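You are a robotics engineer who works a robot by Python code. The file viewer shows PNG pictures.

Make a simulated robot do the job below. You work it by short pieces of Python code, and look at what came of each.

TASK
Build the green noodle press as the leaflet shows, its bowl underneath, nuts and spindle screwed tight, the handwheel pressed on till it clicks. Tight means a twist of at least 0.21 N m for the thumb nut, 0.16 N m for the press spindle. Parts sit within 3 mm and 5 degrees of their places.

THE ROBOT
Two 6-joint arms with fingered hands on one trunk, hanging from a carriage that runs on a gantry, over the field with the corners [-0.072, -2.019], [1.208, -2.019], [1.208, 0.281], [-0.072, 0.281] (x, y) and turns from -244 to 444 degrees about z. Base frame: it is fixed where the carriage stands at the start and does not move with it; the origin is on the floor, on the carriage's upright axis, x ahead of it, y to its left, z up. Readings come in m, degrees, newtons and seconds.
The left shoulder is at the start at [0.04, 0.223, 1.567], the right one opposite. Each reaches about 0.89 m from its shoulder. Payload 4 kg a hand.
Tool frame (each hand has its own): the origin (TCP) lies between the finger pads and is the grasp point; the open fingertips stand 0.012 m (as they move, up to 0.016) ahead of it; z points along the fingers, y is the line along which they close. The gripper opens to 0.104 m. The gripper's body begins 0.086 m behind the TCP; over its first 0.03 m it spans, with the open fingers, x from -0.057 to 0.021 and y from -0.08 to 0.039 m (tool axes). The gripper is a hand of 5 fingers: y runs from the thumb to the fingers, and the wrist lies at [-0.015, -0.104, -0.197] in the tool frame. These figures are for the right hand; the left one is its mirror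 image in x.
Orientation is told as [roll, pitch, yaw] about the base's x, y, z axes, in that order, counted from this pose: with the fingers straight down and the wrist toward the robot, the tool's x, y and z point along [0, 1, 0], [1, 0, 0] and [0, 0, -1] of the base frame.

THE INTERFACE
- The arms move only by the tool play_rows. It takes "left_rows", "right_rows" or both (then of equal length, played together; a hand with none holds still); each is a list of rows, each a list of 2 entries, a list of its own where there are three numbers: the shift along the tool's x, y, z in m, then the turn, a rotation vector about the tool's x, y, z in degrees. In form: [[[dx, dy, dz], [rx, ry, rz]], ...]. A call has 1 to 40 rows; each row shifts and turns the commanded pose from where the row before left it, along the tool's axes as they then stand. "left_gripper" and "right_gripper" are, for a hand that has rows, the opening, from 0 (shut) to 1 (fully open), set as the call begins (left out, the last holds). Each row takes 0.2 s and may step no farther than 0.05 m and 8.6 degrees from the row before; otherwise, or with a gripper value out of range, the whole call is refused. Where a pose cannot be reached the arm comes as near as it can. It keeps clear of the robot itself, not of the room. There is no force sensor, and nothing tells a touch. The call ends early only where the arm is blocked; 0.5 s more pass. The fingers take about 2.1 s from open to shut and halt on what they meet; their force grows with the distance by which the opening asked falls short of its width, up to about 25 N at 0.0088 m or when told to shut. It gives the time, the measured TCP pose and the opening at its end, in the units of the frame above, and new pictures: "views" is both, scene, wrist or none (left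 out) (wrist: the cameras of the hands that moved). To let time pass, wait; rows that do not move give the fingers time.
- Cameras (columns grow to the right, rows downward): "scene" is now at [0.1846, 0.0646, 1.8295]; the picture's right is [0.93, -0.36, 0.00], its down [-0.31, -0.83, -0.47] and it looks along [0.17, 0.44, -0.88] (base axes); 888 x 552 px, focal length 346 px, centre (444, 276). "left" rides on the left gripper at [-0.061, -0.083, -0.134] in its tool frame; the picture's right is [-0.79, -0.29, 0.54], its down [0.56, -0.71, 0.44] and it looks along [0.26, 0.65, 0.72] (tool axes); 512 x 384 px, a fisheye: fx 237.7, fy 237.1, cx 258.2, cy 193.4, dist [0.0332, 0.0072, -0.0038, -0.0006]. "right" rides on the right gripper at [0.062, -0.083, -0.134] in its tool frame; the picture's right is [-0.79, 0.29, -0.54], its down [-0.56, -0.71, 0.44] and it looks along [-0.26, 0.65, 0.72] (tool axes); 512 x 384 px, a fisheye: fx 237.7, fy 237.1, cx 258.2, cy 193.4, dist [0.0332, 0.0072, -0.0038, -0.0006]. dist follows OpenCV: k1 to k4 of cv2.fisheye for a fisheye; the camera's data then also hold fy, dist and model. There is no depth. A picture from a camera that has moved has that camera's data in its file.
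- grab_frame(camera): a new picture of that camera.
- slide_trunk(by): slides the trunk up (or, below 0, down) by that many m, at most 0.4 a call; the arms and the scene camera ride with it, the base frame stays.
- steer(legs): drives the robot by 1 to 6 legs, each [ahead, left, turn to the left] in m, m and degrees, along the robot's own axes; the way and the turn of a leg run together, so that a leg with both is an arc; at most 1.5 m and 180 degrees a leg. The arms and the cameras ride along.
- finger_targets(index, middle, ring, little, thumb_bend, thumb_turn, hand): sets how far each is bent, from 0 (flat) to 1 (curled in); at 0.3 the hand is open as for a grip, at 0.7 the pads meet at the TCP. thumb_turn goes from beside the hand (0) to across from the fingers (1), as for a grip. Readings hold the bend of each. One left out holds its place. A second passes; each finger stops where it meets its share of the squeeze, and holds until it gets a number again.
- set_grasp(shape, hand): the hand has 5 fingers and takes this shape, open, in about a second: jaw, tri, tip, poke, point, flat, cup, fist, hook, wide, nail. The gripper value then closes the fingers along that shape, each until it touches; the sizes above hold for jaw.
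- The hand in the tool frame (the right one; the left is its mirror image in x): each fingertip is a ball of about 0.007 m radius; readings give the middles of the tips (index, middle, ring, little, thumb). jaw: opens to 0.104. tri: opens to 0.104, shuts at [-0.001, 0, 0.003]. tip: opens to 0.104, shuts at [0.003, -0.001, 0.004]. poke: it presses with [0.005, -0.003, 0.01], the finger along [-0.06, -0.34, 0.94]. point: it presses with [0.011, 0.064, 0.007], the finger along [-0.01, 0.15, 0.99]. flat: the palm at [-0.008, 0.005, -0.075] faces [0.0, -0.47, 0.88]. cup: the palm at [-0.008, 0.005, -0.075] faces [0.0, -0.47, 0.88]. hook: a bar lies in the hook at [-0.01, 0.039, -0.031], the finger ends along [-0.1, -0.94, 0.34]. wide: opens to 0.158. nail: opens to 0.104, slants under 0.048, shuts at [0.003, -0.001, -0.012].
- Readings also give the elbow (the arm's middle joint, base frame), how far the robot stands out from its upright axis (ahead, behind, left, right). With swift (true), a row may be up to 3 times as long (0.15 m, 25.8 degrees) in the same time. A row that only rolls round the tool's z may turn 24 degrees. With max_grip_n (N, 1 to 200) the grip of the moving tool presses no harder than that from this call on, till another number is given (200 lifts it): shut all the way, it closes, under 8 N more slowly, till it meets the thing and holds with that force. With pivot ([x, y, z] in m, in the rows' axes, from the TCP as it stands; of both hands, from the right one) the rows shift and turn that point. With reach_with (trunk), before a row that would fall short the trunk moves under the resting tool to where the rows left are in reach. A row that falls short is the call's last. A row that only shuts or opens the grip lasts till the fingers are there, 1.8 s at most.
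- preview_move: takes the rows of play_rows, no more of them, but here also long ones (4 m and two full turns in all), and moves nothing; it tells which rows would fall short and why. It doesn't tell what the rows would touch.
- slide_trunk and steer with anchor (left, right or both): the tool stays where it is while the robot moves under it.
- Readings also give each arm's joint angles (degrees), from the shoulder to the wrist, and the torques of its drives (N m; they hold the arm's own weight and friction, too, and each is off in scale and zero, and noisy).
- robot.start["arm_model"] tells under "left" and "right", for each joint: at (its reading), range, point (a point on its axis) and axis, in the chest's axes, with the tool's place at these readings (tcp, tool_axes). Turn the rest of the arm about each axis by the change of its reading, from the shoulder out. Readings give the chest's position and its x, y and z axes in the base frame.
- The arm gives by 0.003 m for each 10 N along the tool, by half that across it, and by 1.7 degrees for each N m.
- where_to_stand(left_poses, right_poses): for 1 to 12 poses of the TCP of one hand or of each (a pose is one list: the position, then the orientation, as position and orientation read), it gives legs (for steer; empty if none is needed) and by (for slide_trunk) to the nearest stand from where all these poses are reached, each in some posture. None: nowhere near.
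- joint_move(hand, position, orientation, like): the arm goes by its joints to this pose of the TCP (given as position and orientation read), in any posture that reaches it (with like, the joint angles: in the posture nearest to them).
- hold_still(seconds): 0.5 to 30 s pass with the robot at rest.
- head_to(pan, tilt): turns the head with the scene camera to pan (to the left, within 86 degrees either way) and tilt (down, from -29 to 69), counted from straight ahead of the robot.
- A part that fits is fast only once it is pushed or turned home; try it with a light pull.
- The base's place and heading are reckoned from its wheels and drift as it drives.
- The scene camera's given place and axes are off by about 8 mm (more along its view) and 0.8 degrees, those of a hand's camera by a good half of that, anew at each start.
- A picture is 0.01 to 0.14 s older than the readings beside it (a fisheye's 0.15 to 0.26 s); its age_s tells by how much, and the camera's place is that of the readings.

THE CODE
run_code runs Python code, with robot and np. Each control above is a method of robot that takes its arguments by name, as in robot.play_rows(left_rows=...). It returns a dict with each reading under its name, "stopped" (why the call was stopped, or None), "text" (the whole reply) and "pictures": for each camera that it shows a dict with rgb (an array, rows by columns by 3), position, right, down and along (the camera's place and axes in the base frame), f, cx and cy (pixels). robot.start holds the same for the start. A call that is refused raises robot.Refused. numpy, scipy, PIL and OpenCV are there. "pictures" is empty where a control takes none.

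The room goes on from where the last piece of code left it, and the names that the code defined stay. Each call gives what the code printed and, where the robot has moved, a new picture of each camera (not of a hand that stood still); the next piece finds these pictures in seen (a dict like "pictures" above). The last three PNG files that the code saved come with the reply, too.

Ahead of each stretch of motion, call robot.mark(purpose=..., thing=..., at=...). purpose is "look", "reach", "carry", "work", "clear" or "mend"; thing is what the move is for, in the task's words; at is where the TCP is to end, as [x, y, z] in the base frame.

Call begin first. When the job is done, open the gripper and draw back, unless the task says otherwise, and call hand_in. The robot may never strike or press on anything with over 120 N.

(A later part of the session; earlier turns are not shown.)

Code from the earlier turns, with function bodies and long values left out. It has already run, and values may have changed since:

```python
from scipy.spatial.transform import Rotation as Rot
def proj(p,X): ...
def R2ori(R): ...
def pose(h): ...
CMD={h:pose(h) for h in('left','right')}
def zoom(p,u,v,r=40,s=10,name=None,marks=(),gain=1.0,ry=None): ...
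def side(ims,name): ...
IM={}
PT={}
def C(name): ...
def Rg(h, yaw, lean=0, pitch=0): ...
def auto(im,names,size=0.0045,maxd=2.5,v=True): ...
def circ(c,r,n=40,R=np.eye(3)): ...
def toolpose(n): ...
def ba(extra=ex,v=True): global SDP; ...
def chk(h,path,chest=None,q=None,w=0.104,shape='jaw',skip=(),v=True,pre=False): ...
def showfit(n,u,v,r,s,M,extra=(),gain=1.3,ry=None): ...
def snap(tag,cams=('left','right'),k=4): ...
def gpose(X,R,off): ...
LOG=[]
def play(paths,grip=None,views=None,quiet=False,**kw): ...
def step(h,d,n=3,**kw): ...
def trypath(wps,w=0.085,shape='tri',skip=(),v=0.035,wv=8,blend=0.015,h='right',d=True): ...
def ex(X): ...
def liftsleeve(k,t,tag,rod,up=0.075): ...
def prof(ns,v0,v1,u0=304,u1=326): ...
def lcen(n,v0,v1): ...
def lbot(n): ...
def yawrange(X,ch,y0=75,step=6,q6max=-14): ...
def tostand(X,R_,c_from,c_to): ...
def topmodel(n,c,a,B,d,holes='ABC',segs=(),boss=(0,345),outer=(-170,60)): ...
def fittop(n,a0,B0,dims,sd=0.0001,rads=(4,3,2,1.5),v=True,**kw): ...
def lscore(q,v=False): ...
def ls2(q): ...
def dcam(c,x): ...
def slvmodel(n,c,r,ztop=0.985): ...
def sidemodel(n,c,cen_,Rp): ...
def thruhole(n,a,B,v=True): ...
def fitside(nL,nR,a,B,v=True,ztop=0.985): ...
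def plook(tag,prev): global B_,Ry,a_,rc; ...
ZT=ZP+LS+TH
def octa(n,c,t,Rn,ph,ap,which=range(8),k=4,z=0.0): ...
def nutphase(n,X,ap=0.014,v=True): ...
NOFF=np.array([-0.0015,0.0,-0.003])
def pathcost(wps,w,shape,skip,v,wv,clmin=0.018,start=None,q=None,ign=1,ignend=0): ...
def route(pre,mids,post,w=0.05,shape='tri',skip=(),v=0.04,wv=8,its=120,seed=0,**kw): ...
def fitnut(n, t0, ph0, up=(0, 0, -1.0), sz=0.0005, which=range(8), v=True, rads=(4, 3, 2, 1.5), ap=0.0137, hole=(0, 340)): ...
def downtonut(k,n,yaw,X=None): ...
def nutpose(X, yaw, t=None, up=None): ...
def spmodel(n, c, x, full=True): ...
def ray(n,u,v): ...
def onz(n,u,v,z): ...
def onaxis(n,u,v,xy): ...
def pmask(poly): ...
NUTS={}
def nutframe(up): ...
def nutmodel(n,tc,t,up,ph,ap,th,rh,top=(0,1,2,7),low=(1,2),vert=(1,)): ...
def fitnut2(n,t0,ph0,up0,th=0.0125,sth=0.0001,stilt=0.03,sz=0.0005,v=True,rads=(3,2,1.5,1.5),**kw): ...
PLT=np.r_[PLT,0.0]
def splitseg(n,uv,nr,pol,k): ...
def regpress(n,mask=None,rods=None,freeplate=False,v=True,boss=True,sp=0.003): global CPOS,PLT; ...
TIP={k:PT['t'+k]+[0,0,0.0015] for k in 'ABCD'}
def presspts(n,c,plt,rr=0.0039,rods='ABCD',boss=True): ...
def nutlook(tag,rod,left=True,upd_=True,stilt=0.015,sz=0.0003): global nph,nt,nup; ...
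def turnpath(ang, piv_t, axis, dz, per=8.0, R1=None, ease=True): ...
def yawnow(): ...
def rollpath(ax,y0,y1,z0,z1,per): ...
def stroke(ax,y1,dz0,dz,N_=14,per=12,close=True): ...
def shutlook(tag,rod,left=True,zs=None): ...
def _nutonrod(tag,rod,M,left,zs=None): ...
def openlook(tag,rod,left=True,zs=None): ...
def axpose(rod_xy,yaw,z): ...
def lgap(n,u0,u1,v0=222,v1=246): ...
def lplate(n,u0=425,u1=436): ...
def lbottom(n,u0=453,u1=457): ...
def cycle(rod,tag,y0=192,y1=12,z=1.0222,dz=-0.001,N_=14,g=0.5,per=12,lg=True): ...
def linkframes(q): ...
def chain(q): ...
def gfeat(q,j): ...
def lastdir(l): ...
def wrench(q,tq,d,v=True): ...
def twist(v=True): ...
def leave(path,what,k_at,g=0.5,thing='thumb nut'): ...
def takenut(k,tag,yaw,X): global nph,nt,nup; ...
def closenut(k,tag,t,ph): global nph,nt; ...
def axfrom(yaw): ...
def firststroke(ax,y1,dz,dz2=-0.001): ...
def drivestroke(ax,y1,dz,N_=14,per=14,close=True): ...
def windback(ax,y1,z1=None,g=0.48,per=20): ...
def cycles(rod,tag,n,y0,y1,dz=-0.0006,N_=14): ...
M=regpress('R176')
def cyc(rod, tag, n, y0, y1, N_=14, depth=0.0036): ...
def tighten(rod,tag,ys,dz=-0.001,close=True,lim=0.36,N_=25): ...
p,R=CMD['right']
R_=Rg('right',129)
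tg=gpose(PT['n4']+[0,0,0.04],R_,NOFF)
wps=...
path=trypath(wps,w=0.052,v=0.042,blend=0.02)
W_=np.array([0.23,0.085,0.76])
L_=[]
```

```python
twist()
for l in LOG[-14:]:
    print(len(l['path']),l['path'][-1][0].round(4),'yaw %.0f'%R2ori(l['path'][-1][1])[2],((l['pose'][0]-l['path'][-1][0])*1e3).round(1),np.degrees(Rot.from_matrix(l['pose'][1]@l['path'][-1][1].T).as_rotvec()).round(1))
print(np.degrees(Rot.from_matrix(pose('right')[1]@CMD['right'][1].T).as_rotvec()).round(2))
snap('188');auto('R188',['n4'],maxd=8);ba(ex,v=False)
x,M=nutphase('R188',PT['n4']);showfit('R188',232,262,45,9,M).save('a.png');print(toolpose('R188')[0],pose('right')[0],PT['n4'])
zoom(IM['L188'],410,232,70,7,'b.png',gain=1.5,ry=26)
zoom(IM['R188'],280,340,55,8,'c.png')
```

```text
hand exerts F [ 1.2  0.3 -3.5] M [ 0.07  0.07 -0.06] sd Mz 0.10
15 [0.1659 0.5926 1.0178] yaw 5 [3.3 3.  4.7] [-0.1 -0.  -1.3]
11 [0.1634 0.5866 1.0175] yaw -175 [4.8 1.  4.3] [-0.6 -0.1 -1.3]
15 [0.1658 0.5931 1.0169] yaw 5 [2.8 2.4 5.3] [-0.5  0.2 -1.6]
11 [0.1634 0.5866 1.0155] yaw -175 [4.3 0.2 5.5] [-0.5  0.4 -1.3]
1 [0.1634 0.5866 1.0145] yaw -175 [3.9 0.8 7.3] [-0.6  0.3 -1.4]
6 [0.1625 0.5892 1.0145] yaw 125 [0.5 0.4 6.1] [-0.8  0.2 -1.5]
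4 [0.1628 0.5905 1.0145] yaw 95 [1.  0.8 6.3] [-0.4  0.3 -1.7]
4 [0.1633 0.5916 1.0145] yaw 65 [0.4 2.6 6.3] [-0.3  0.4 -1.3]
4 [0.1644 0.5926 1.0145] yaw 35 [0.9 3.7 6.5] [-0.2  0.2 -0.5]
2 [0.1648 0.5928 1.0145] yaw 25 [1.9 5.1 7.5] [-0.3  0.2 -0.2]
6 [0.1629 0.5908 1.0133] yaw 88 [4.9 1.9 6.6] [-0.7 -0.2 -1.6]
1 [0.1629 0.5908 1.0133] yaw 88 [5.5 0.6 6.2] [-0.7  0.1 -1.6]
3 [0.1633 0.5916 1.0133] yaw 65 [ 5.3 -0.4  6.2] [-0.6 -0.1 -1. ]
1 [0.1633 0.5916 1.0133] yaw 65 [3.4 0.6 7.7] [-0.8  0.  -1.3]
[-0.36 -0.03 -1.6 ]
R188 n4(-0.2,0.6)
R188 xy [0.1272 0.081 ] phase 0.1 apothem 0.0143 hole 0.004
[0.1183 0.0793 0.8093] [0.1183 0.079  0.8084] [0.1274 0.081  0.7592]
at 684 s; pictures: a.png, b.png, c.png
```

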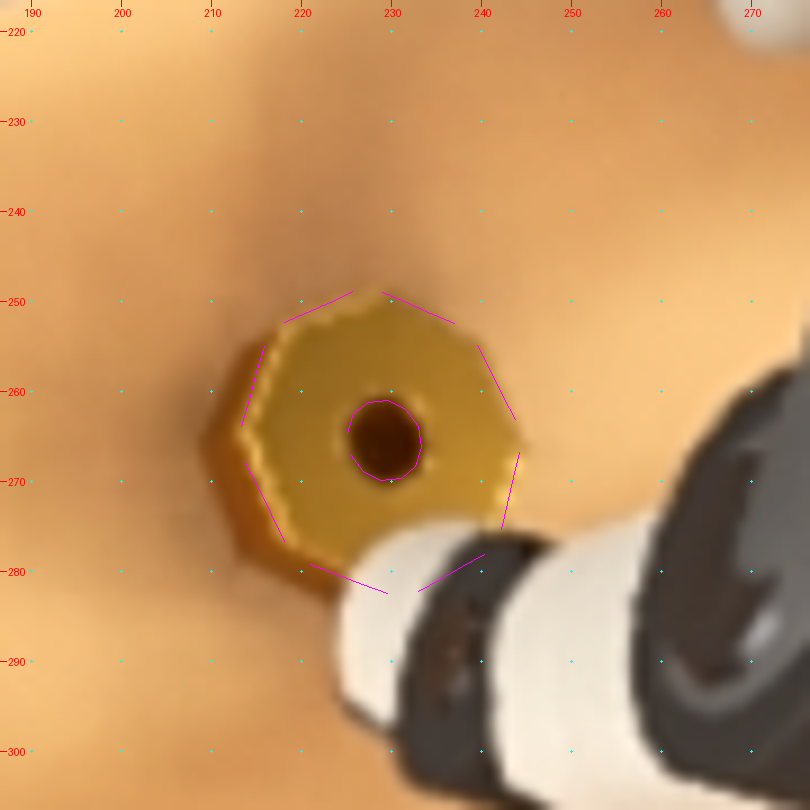

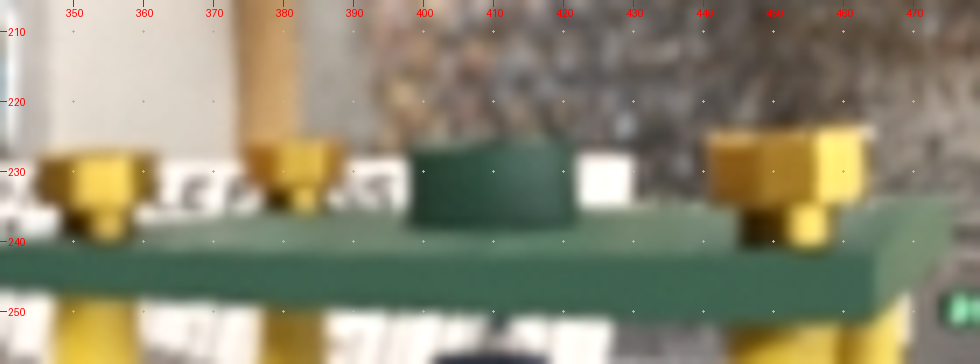

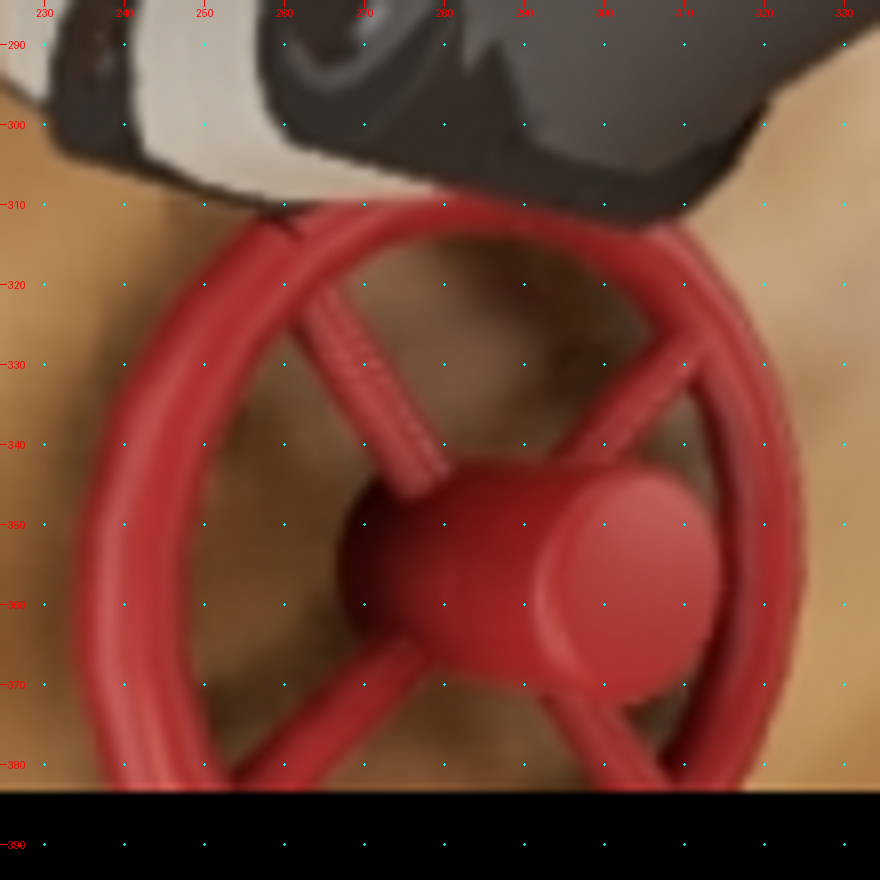

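```python
CMD['right']=(pose('right')[0].copy(),Rot.from_rotvec(np.radians([-0.5,0.05,-1.5])).as_matrix()@CMD['right'][1])
t,ph,M=takenut('n4','188',132,np.r_[x[:2],0.7592-0.0005]);showfit('R188a',255,245,45,9,M).save('a.png')
assert np.abs(t-NOFF).max()<0.004
closenut('n4','188',t,ph)
p,R=CMD['right'];tg=nutpose(TIP['B']+[0,0,0.012],195)
wps=route([(p+[0,0,0.05],R)],[[0.18,0.22,0.93,155],[0.24,0.35,1.07,180]],[(tg[0]+[0,0,0.010],tg[1]),tg],w=0.025,clmin=0.027,ign=2,ignend=2,its=160,v=0.04)
path=trypath(wps,w=0.025,v=0.04,blend=0.02)
```

```text
chk right n 7 err 0.0000 margin 12 step 3 clear 0.013 wheel row 6 end [-48.   2.   0. 102.  41. -26. -59.]  | every row is in reach
right [0.1258 0.0799 0.7543] [0.2, 0.4, 132.1] err mm [-0.4  0.3 -0.5] deg 0.41 w 0.0523 q [-48.1, 2.0, 0.0, 102.5, 40.5, -26.3, -58.3]
fit mm [-1.48  2.32 -4.22 -2.83 13.76  3.98] sd [0.37 0.49 0.74 2.26 0.1  0.1 ] rms 0.89
nut in open hand [-1.5  2.3 -4.2] -1.6 [-1.6 -0.  -4.1]
w 0.0229 tips [[0.0068, 0.0173, 0.0042], [-0.0104, 0.0177, 0.0049], [-0.0266, -0.0079, -0.0556], [-0.0423, -0.0102, -0.0626], [-0.0004, -0.0216, 0.0029]] bend [0.62, 0.62, 0.95, 0.96, 0.6, 1.0] t 687.1
fit mm [-1.89 -0.02 -3.94 -8.94  0.25 -0.59 13.72 12.63  3.85] sd [0.23 0.32 0.46 1.73 0.46 0.48 0.07 0.1  0.12] rms 0.84
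[-0.0019 -0.     -0.0039] -5.11986852349431
route [[0.2, 0.25, 0.94, 169.526], [0.25, 0.392, 1.035, 200.31]] cost 6.53 pen 0.0
chk right n 16 err 0.0001 margin 13 step 14 clear 0.017 table row 0 end [  12.   50.    0.   92.   88. -100.  -81.] held 0.011 B row 15 | every row is in reach
17:table 35:wheel 43:wheel 63:wheel 88:wheel 98:spindle 99:spindle 100:tp0 75:tp0 47:tp5 29:tp5 33:tp10 26:tp10 25:B 22:B 21:B
[0.126 0.08  0.77 ] [  0.  -0. 132.] [-50.   2. 106.  39. -27. -56.]
[0.127 0.083 0.8  ] [  0.  -0. 133.] [-53.   2. 113.  35. -30. -52.]
[0.138 0.107 0.827] [  0.  -0. 138.] [-52.   8. 118.  36. -36. -50.]
[0.15  0.136 0.849] [  0.  -0. 144.] [-51.  16. 121.  39. -41. -48.]
[0.163 0.164 0.872] [  0.  -0. 151.] [-49.  25. 124.  44. -44. -47.]
[0.175 0.193 0.895] [  0.  -0. 157.] [-47.  36. 126.  51. -45. -46.]
[0.187 0.221 0.917] [  0.  -0. 163.] [-44.  46. 126.  60. -45. -47.]
[0.199 0.25  0.94 ] [  0.  -0. 169.] [-41.  57. 125.  71. -45. -51.]
[0.21 0.28 0.96] [  0.   0. 176.] [-35.  63. 123.  82. -49. -58.]
[0.221 0.311 0.981] [   0.    0. -177.] [-27.  64. 118.  90. -58. -66.]
[0.232 0.341 1.001] [   0.    0. -171.] [-16.  61. 113.  93. -71. -72.]
[0.243 0.372 1.022] [   0.    0. -164.] [ -5.  57. 107.  93. -86. -78.]
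[0.255 0.403 1.04 ] [   0.    0. -161.] [  4.  53. 100.  91. -96. -81.]
[0.266 0.43  1.051] [   0.    0. -164.] [ 10.  51.  95.  89. -99. -80.]
[0.269 0.436 1.048] [   0.    0. -165.] [  11.   50.   93.   88. -100.  -81.]
[0.269 0.438 1.047] [   0.    0. -165.] [  12.   50.   92.   88. -100.  -81.]
at 687 s; pictures: scene, right, a.png, b.png
```

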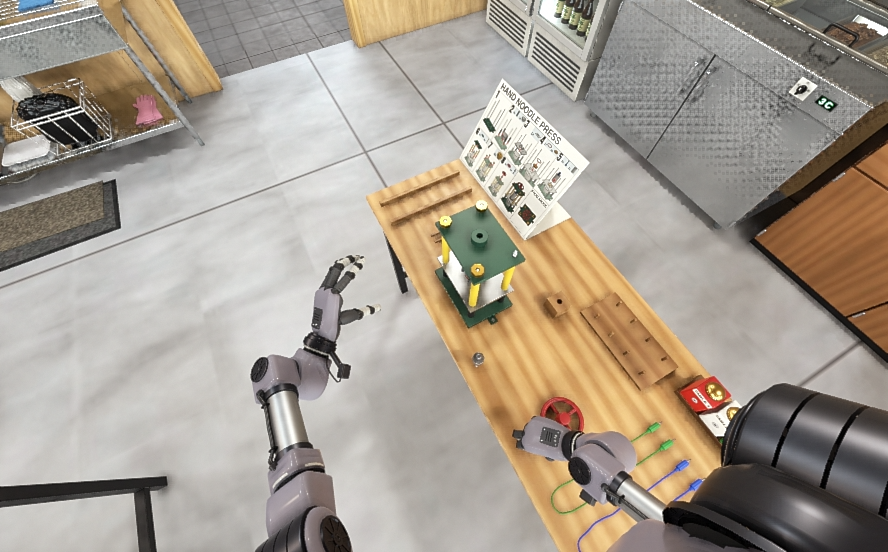

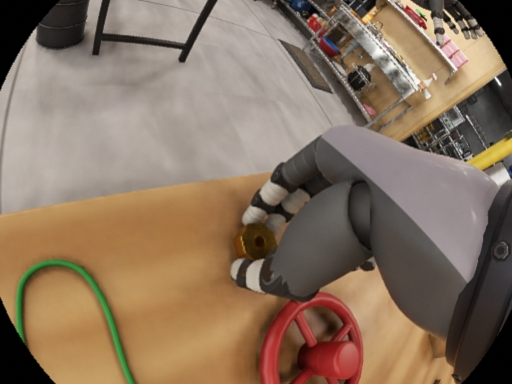

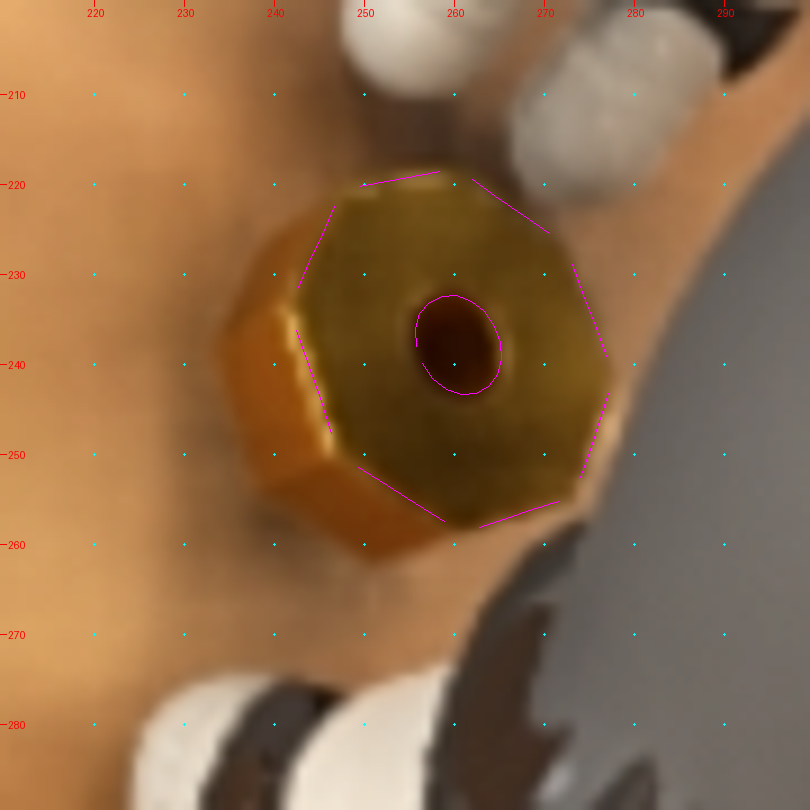

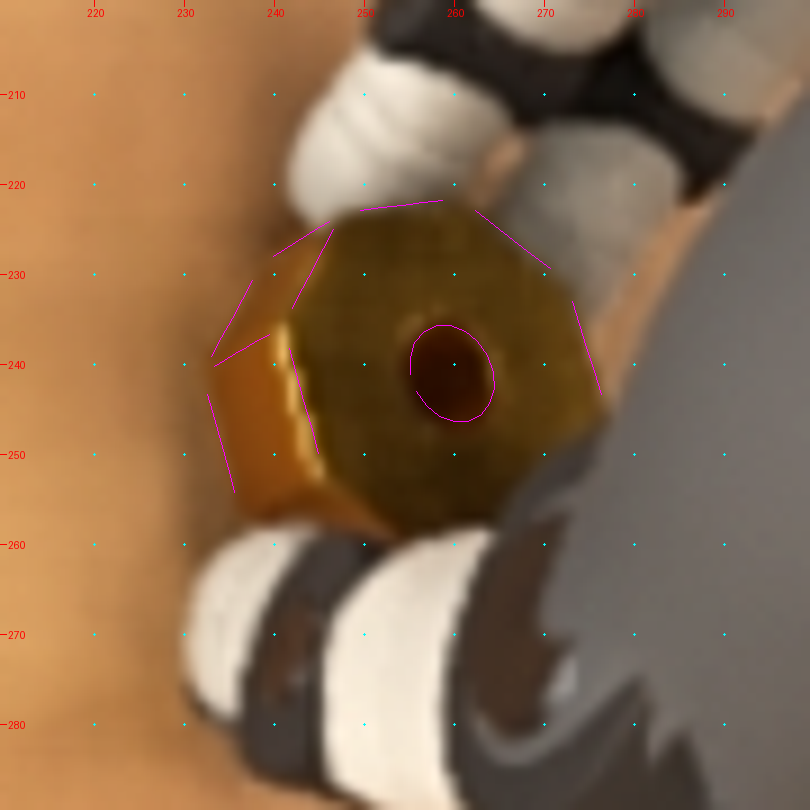

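```python
wps=[(p+[0,0,0.05],R),(np.array([0.2,0.25,0.95]),Rg('right',168)),(np.array([0.25,0.385,1.055]),Rg('right',191)),(tg[0]+[0,0,0.012],tg[1]),tg]
path=trypath(wps,w=0.025,v=0.04,blend=0.02,d=False)
c=chk('right',path,w=0.025,shape='tri',v=False,pre=True,skip=('table',));assert c['ok'] and c['step']<20
robot.mark(purpose='carry',thing='thumb nut',at=[0.268,0.4405,1.027])
play({'right':path})
e=nutlook('189','B',stilt=0.02)
M=regpress('R189');showfit('R189',200,220,170,2.6,M).save('b.png')
```

```text
chk right n 16 err 0.0001 margin 13 step 16 clear 0.017 table row 0 end [  12.   50.    0.   92.   88. -100.  -81.] held 0.011 B row 15 | every row is in reach
17:table 35:wheel 45:wheel 66:wheel 92:wheel 101:spindle 105:spindle 101:tp0 77:tp5 51:tp5 43:tp5 44:tp5 40:B 30:B 23:B 21:B
right [0.2678 0.4409 1.0462] [0.3, 0.3, -164.6] err mm [-1.6  2.5 -0.7] deg 0.41 w 0.0201 q [12.5, 49.2, 0.0, 91.5, 87.1, -101.0, -81.7]
nut in tool [-3.4  0.8 -3.9] ph -9.7 bottom-tip [-0.6 -0.  12.6] tilt [-0.5  2.6] tool [0.2698 0.438  1.0475] tq [10.13, 14.05, -0.06, 5.2, -0.07, 0.23, 0.3]
fit mm [-2.85 -1.63 -2.72  0.05  0.02  0.02  0.01 -0.04 -0.51 -0.3   4.05] sd [0.5  0.41 0.42 0.19 0.18 0.13 0.1  0.1  0.09 0.1  0.1 ] rms 0.77
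at 691 s; pictures: scene, right, a.png, b.png
```

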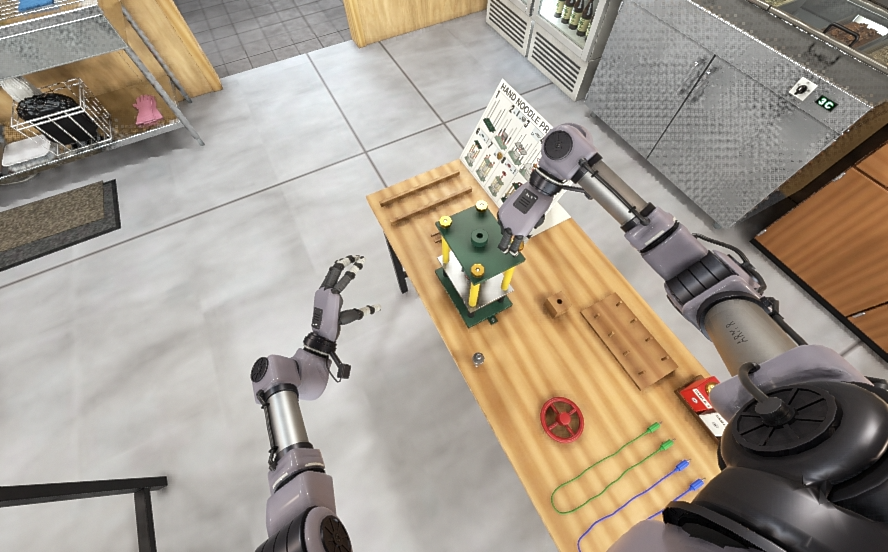

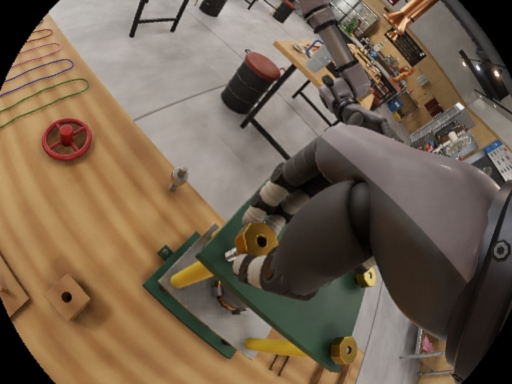

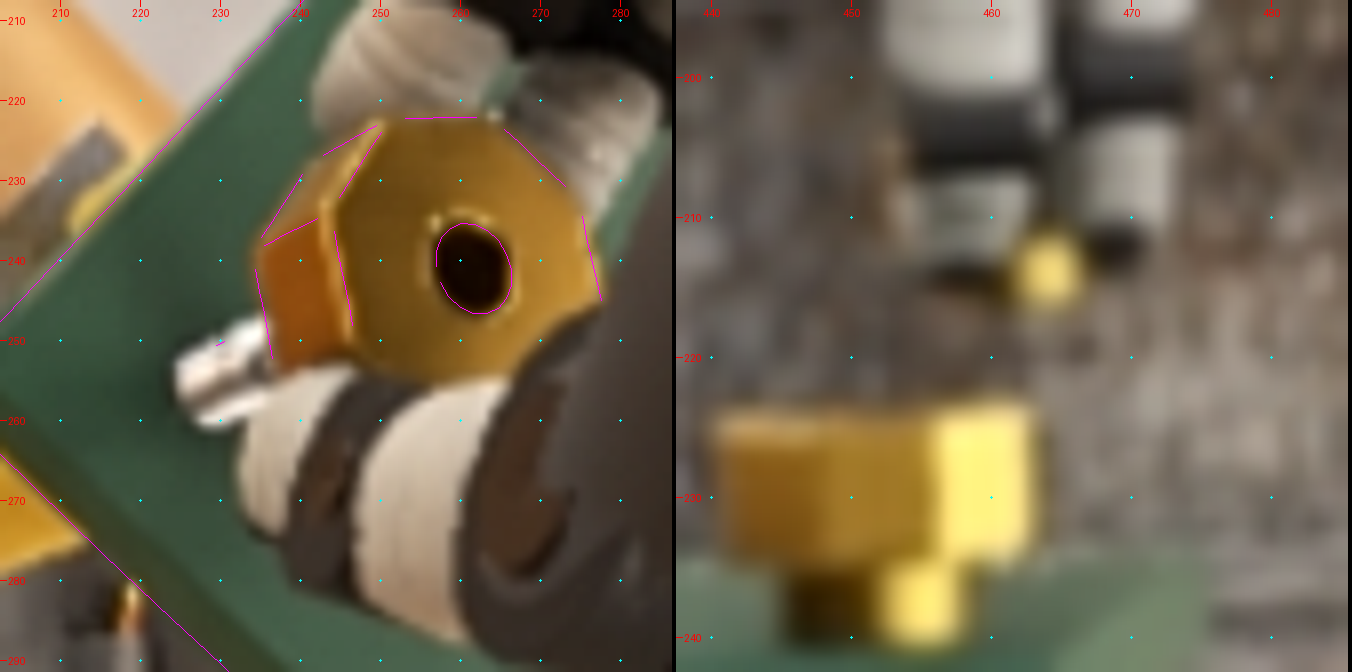

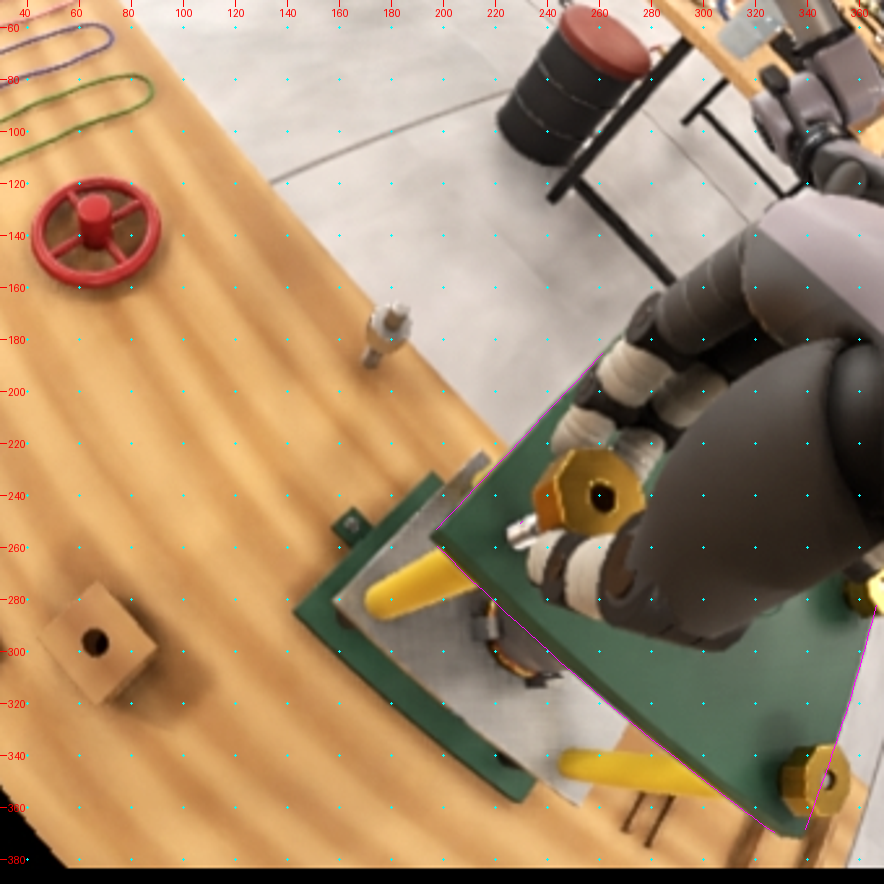

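```python
c=C('R189')
def rodmarks(c,k): return [proj(c,circ(np.r_[TIP[k][:2],ZT+PLT[3]],0.004)),proj(c,circ(np.r_[TIP[k][:2],ZT+0.006],0.004))]
side([zoom(IM['R189'],231,252,14,22,marks=rodmarks(c,'B')),zoom(IM['R189'],346,349,16,19,marks=[proj(c,circ(np.r_[TIP['D'][:2],1.0235],0.0041)),proj(c,circ(np.r_[TIP['D'][:2],1.0235],0.015))])],'a.png')
print(proj(C('L138'),TIP['B']),proj(C('L138'),TIP['A']),proj(C('L138'),TIP['B']+[0,0,0.0126]))
```

```text
[462.714  223.7433] [452.1848 226.0833] [462.4217 215.6404]
at 691 s; pictures: a.png
```

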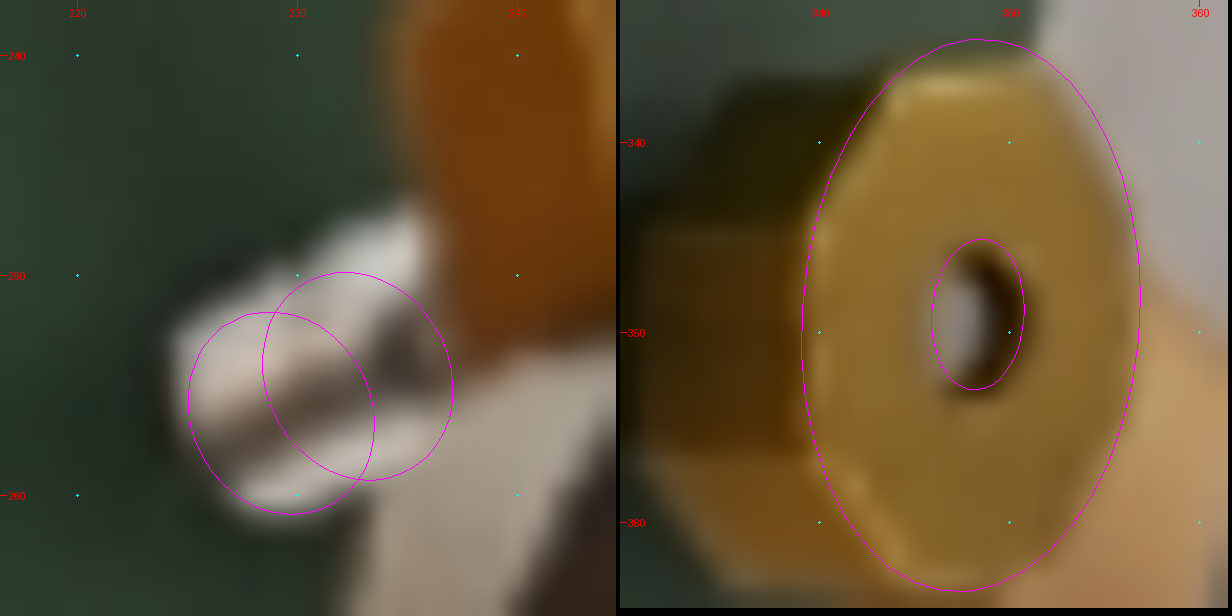

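```python
step('right',[0.0004,0,-0.0092],n=3)
e=nutlook('190','B');c=C('R190')
zoom(IM['R190'],231,252,14,22,'b.png',marks=rodmarks(c,'B'))
```

```text
right [0.27   0.4402 1.0372] [0.3, 0.4, -164.7] err mm [ 0.2  1.8 -0.5] deg 0.31 w 0.0201 q [12.2, 48.6, 0.0, 90.7, 86.1, -100.7, -82.6]
nut in tool [-3.4  0.8 -3.9] ph -9.1 bottom-tip [ 0.6 -0.4  3.7] tilt [-0.5  3.1] tool [0.271  0.4378 1.0386] tq [10.85, 13.71, 0.24, 4.63, -0.09, 0.27, 0.34]
at 692 s; pictures: scene, right, a.png, b.png
```

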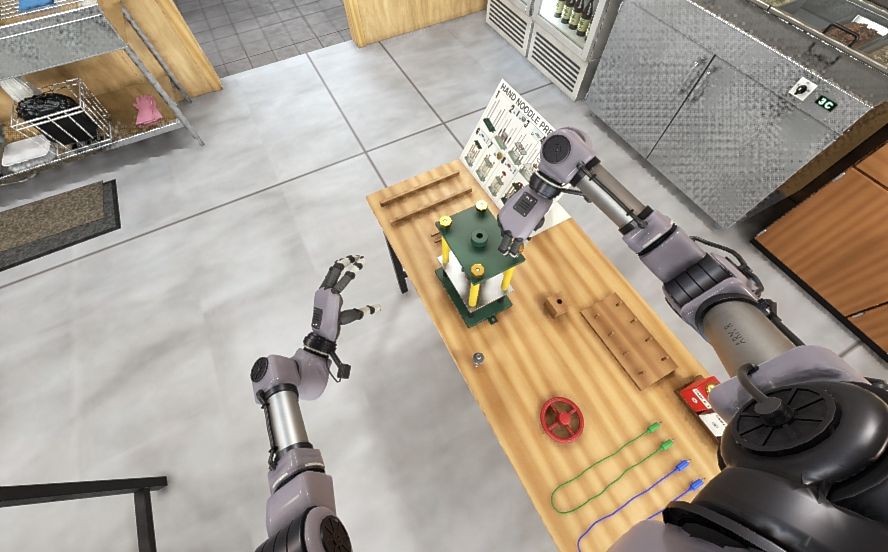

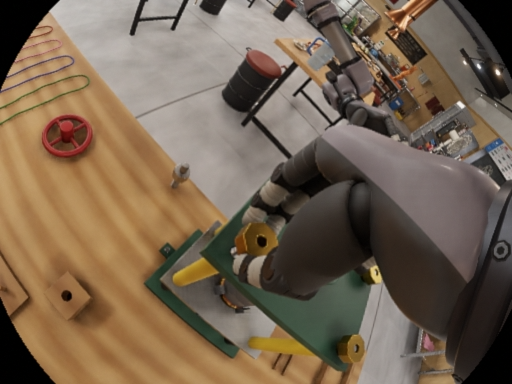

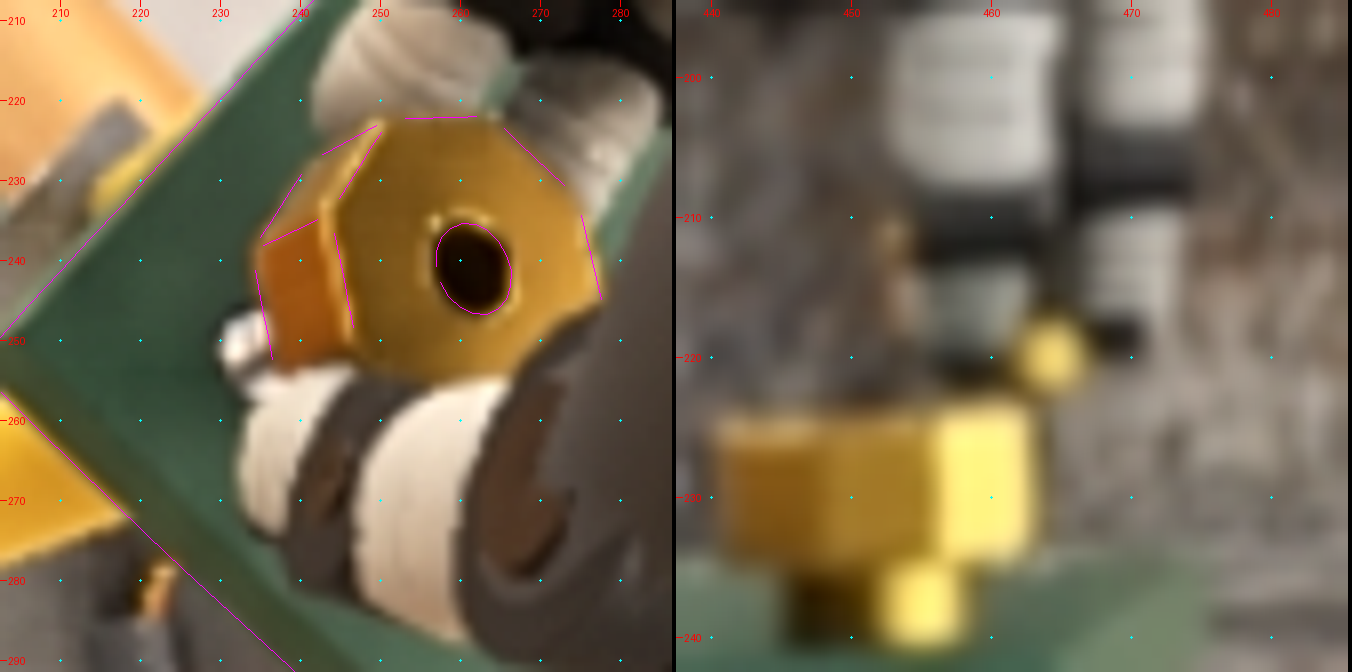

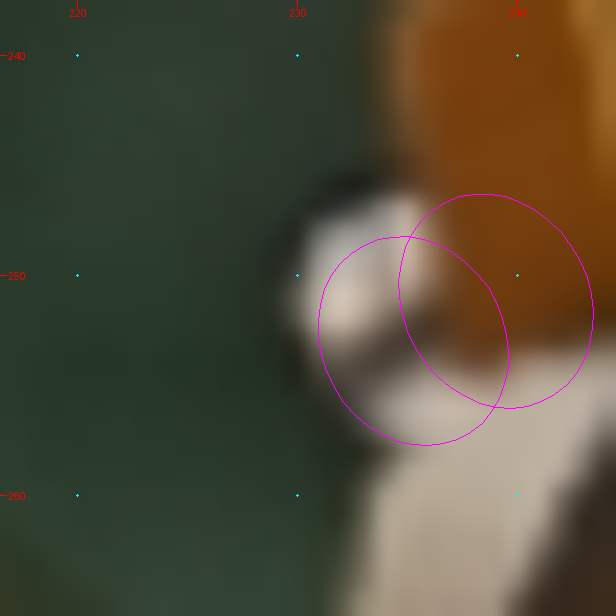

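```python
p,R=CMD['right']
play({'right':[(p+np.array(d)*1e-3,R) for d in[(-0.4,-0.3,-0.3),(-0.5,-0.4,-2.0),(-0.5,-0.4,-4.5),(-0.5,-0.4,-7.0)]]});twist()
e=nutlook('191','B')
```

```text
right [0.267  0.4379 1.029 ] [0.3, 0.4, -164.7] err mm [-2.3 -0.1 -1.7] deg 0.31 w 0.0201 q [11.9, 47.7, 0.0, 90.2, 85.1, -100.4, -83.3]
hand exerts F [-0.2  0.3 -0.9] M [-0.01 -0.01  0.04] sd Mz 0.09
nut in tool [-3.4  0.9 -3.8] ph -9.1 bottom-tip [-0.3 -1.8 -2.4] tilt [-0.3  3.3] tool [0.2702 0.4365 1.0326] tq [11.01, 14.25, -0.23, 5.33, 0.06, 0.21, 0.38]
at 693 s; pictures: scene, right, a.png
```

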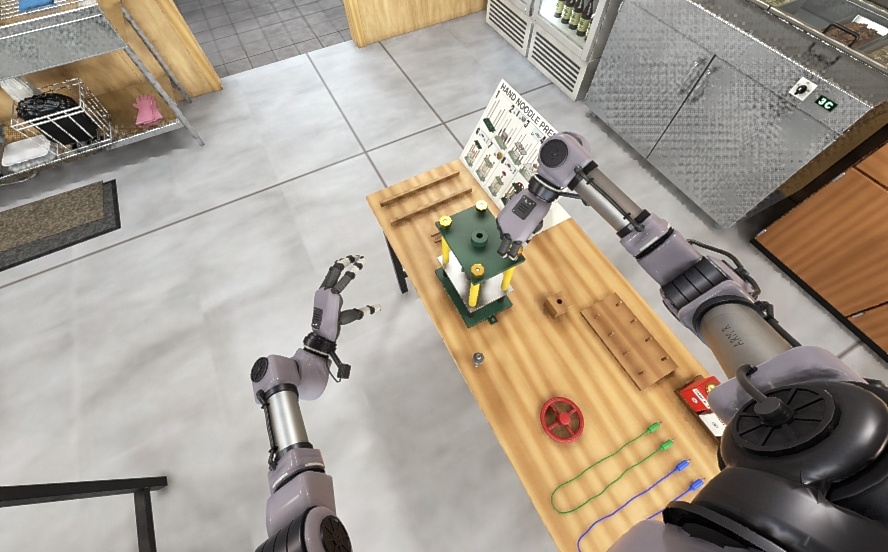

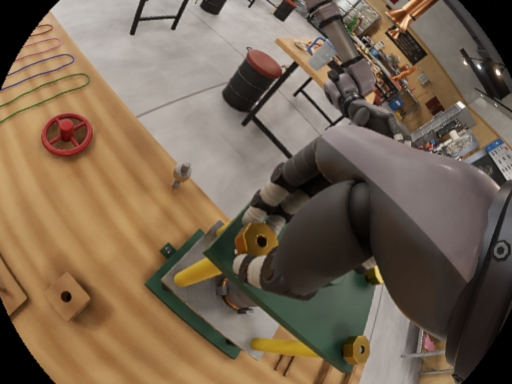

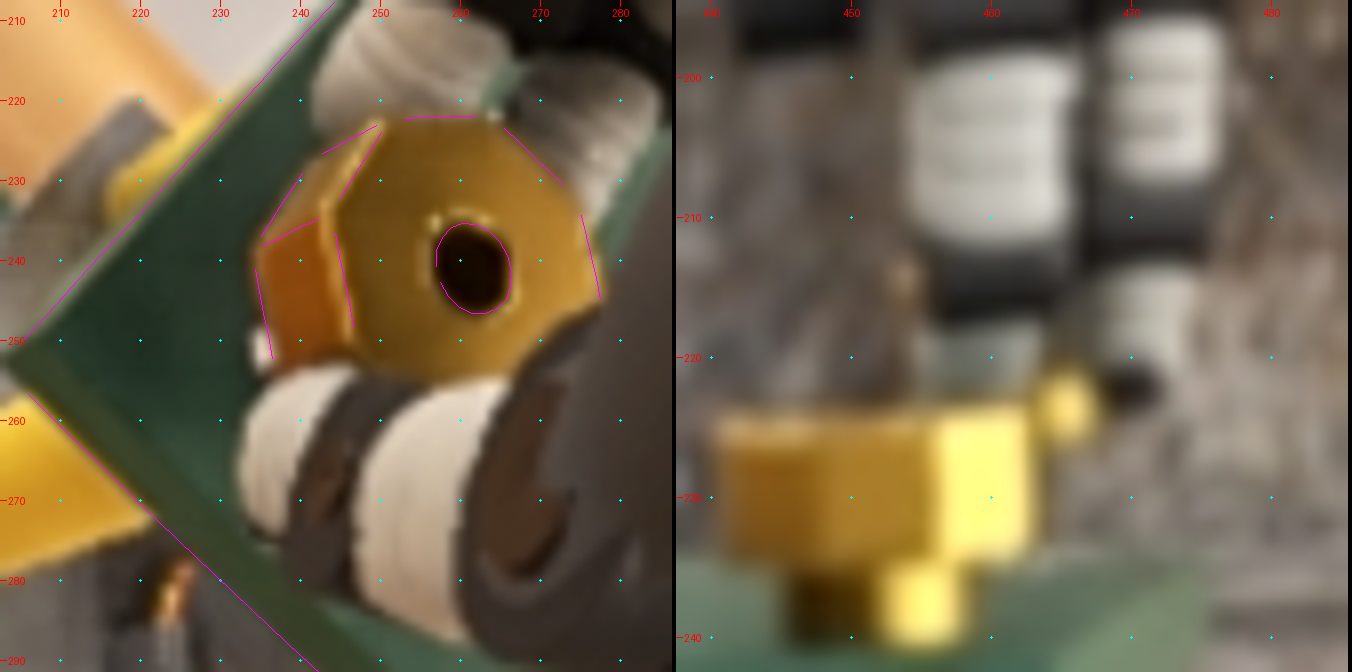

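```python
NUTS['B']=1
CORR={'y':[15,105,195],'x':[-0.0005,-0.0006,-0.001],'v':[-0.001,0,0.001]}
AX=axfrom(195)+[0,0.0007,0];print((AX-TIP['B'])*1e3)
robot.mark(purpose='work',thing='thumb nut',at=[0.268,0.4405,1.02])
firststroke(AX,105,-0.0075,-0.0005)
zt,t,ph=shutlook('192','B')
```

```text
[0.114  2.424  3.8533]
right [0.2647 0.4435 1.0225] [0.2, 0.3, 104.9] err mm [-1.1  0.  -0.2] deg 0.37 w 0.0219 q [-19.7, 52.9, 0.0, 117.5, 33.6, -53.9, 26.2]
hand exerts F [-1.5  7.1  4.9] M [ 0.05 -0.   -0.06] sd Mz 0.09
nut top z 1.0280 gap 5.5 off [-0.  -0.3] in tool [-3.2 -2.  -5.4] ph -10.4 world ph 4.7 tool [0.2652 0.4411 1.0226] yaw 105.1 tq [7.62, 11.83, -0.07, 4.18, -1.43, 1.33, 0.28]
at 695 s; pictures: scene, right, a.png
```

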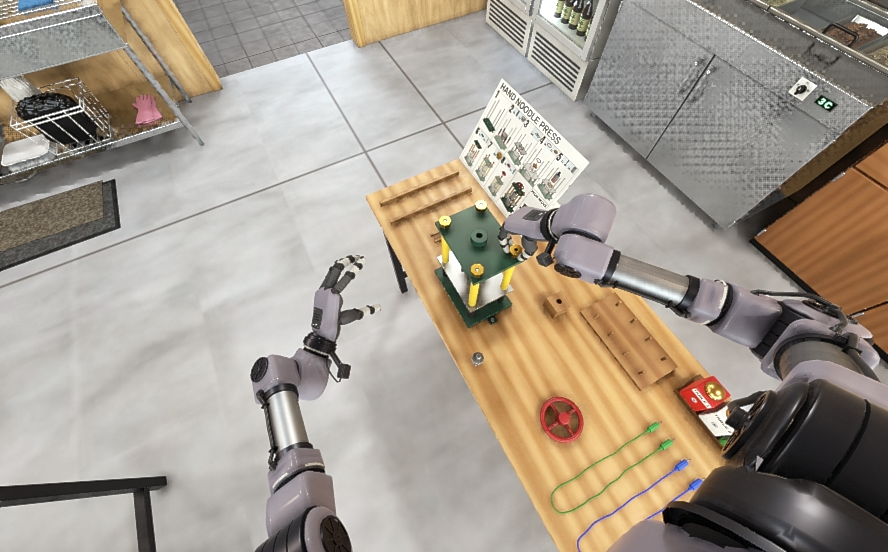

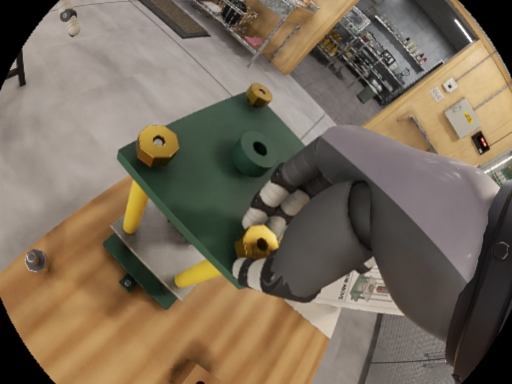

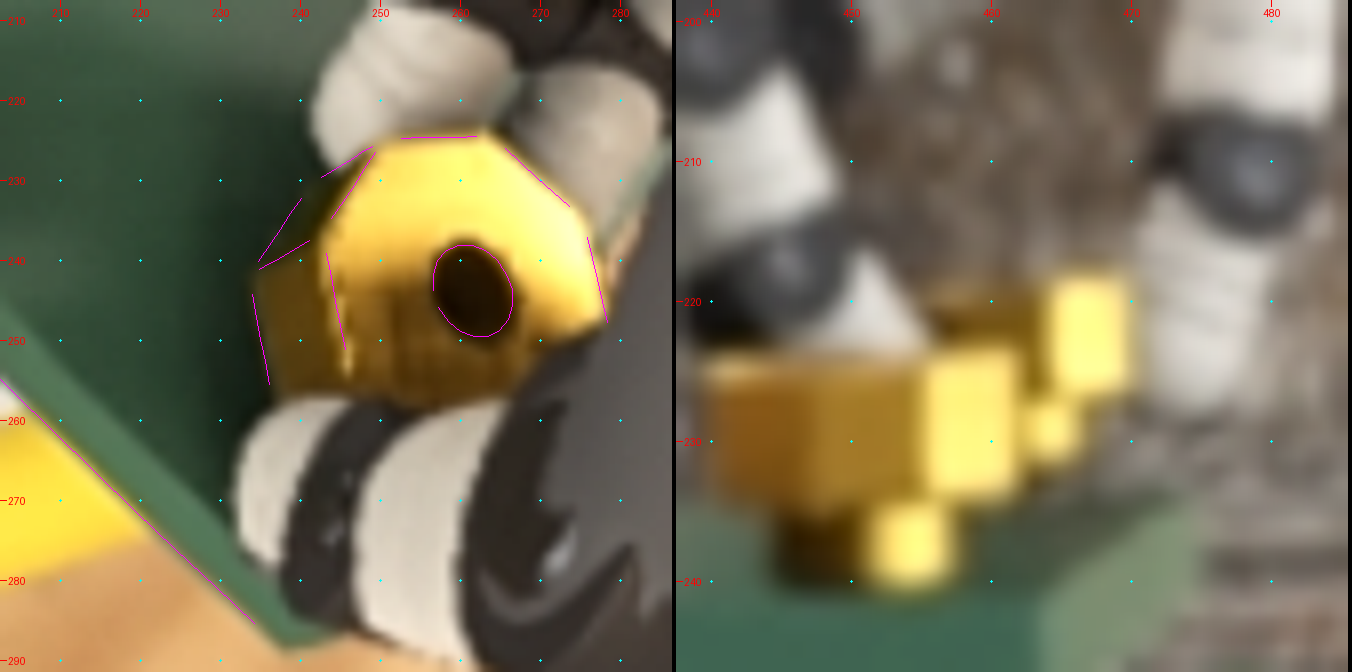

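```python
AX=AX+[0.0002,-0.0012,0]
drivestroke(AX,15,0.0,close=False,per=13);ROT=[165];LASTZ=[1.0278];ZERR=[0.0]
cyc('B','193',2,195,15)
snap('193');side([zoom(IM['L193'],*(proj(C('L138'),TIP['B'])+[0,0]),24,14,gain=1.5),zoom(IM['R193'],250,250,48,7)],'b.png')
```

```text
stroke to 15 err [-1.3  0.9 -1. ] w 0.022 F [3. 2. 3.] twist 0.17 t 697.2
nut top z 1.0289 gap 6.4 off [ 0.  -1.1] in tool [-1.8 -0.7 -2.9] ph -13.5 world ph 1.6 tool [0.2687 0.4372 1.0261] yaw -165.0 tq [10.82, 13.41, -0.01, 5.2, -0.17, 0.07, 0.38]
   zerr 0.4 turned so far 165
  stroke to 15 err [ 0.1  0.1 -1.3] w 0.0193 F [ 6. -1.  0.] twist 0.14 t 705.4
   tips [0.0071, 0.0151, 0.0038] [-0.0099, 0.0157, 0.0035] [0.0003, -0.021, 0.0031]
nut top z 1.0266 gap 4.1 off [0.6 0.4] in tool [-1.3  0.9 -1.3] ph -9.8 world ph 5.1 tool [0.2707 0.4396 1.0253] yaw -165.1 tq [10.33, 13.54, 0.32, 4.74, -0.16, 0.09, 0.35]
   zerr 1.3 turned so far 345
  stroke to 15 err [ 0.7 -2.4 -1.2] w 0.0181 F [ 9. -1.  2.] twist 0.14 t 713.5
   tips [0.0076, 0.0153, 0.0038] [-0.0096, 0.0138, 0.003] [-0.0006, -0.0208, 0.0018]
at 713 s; pictures: scene, right, a.png, b.png
```

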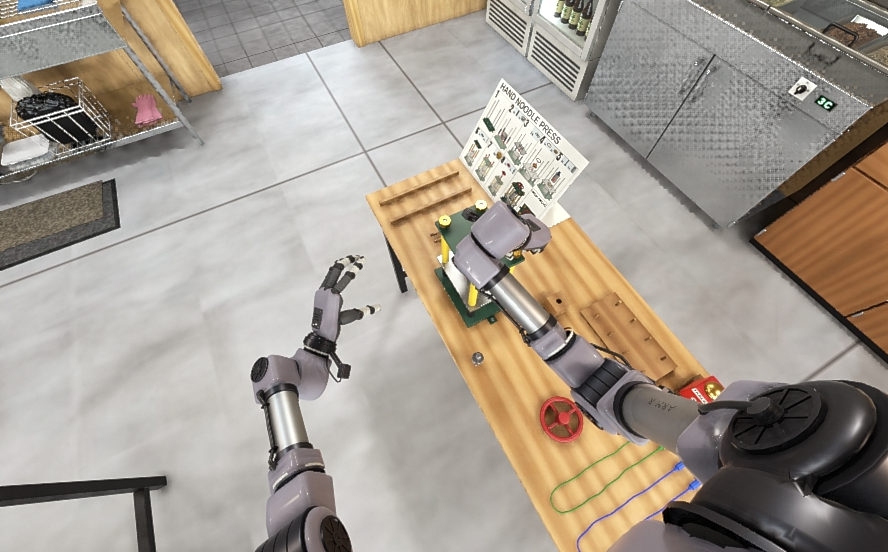

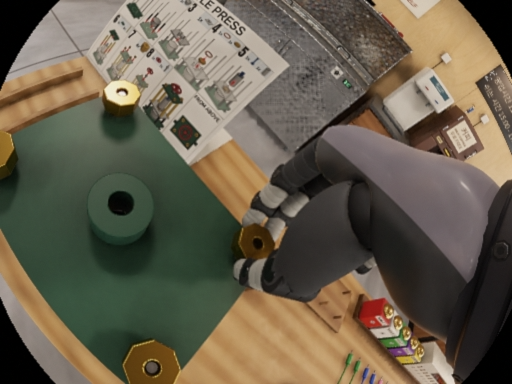

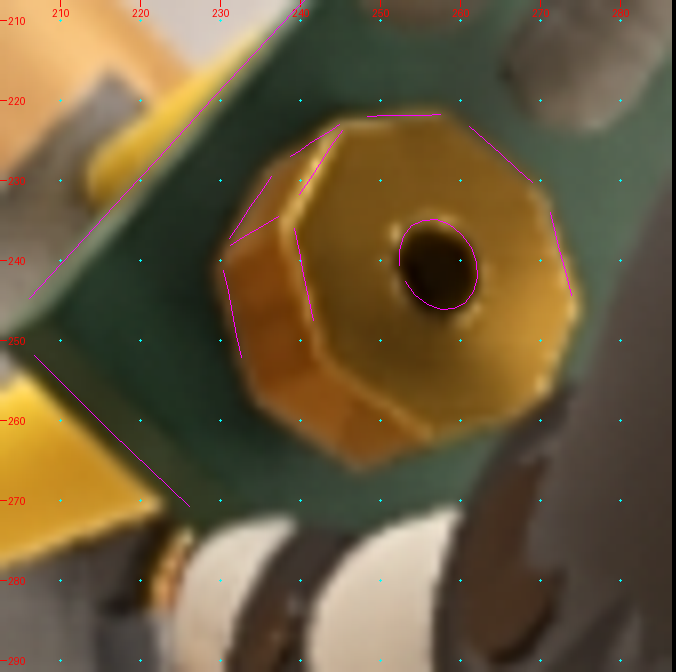

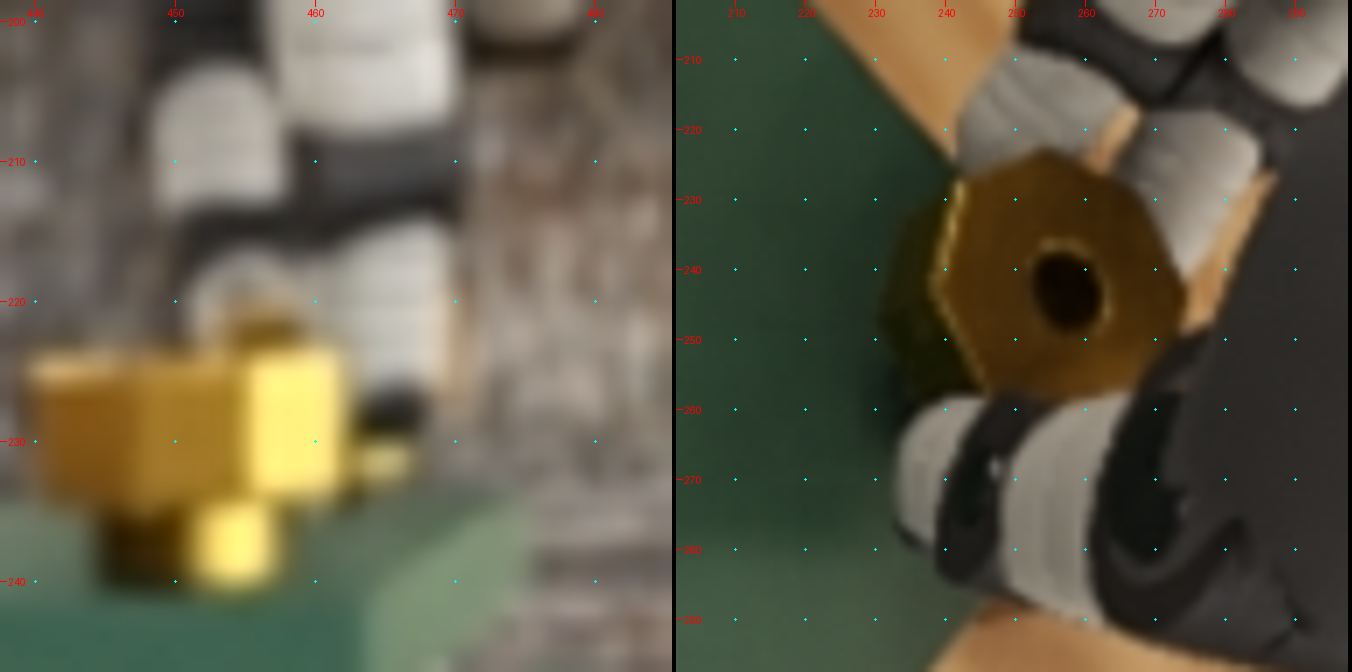

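```python
z,t,ph=shutlook('193b','B',zs=[1.027]);print(pose('right')[0],CMD['right'][0],LASTZ,ZERR)
```

```text
nut top z 1.0263 gap 3.8 off [-0.8 -1.5] in tool [-1.2 -1.5 -2.7] ph 4.9 world ph 20.6 tool [0.2691 0.4403 1.0236] yaw 15.7 tq [13.53, 4.73, -0.01, 7.33, -0.75, 2.17, 0.76]
[0.2697 0.4421 1.0219] [0.269  0.4445 1.0231] [np.float64(1.0265560952264106)] [np.float64(0.0012505499796700015)]
at 713 s; pictures: a.png
```

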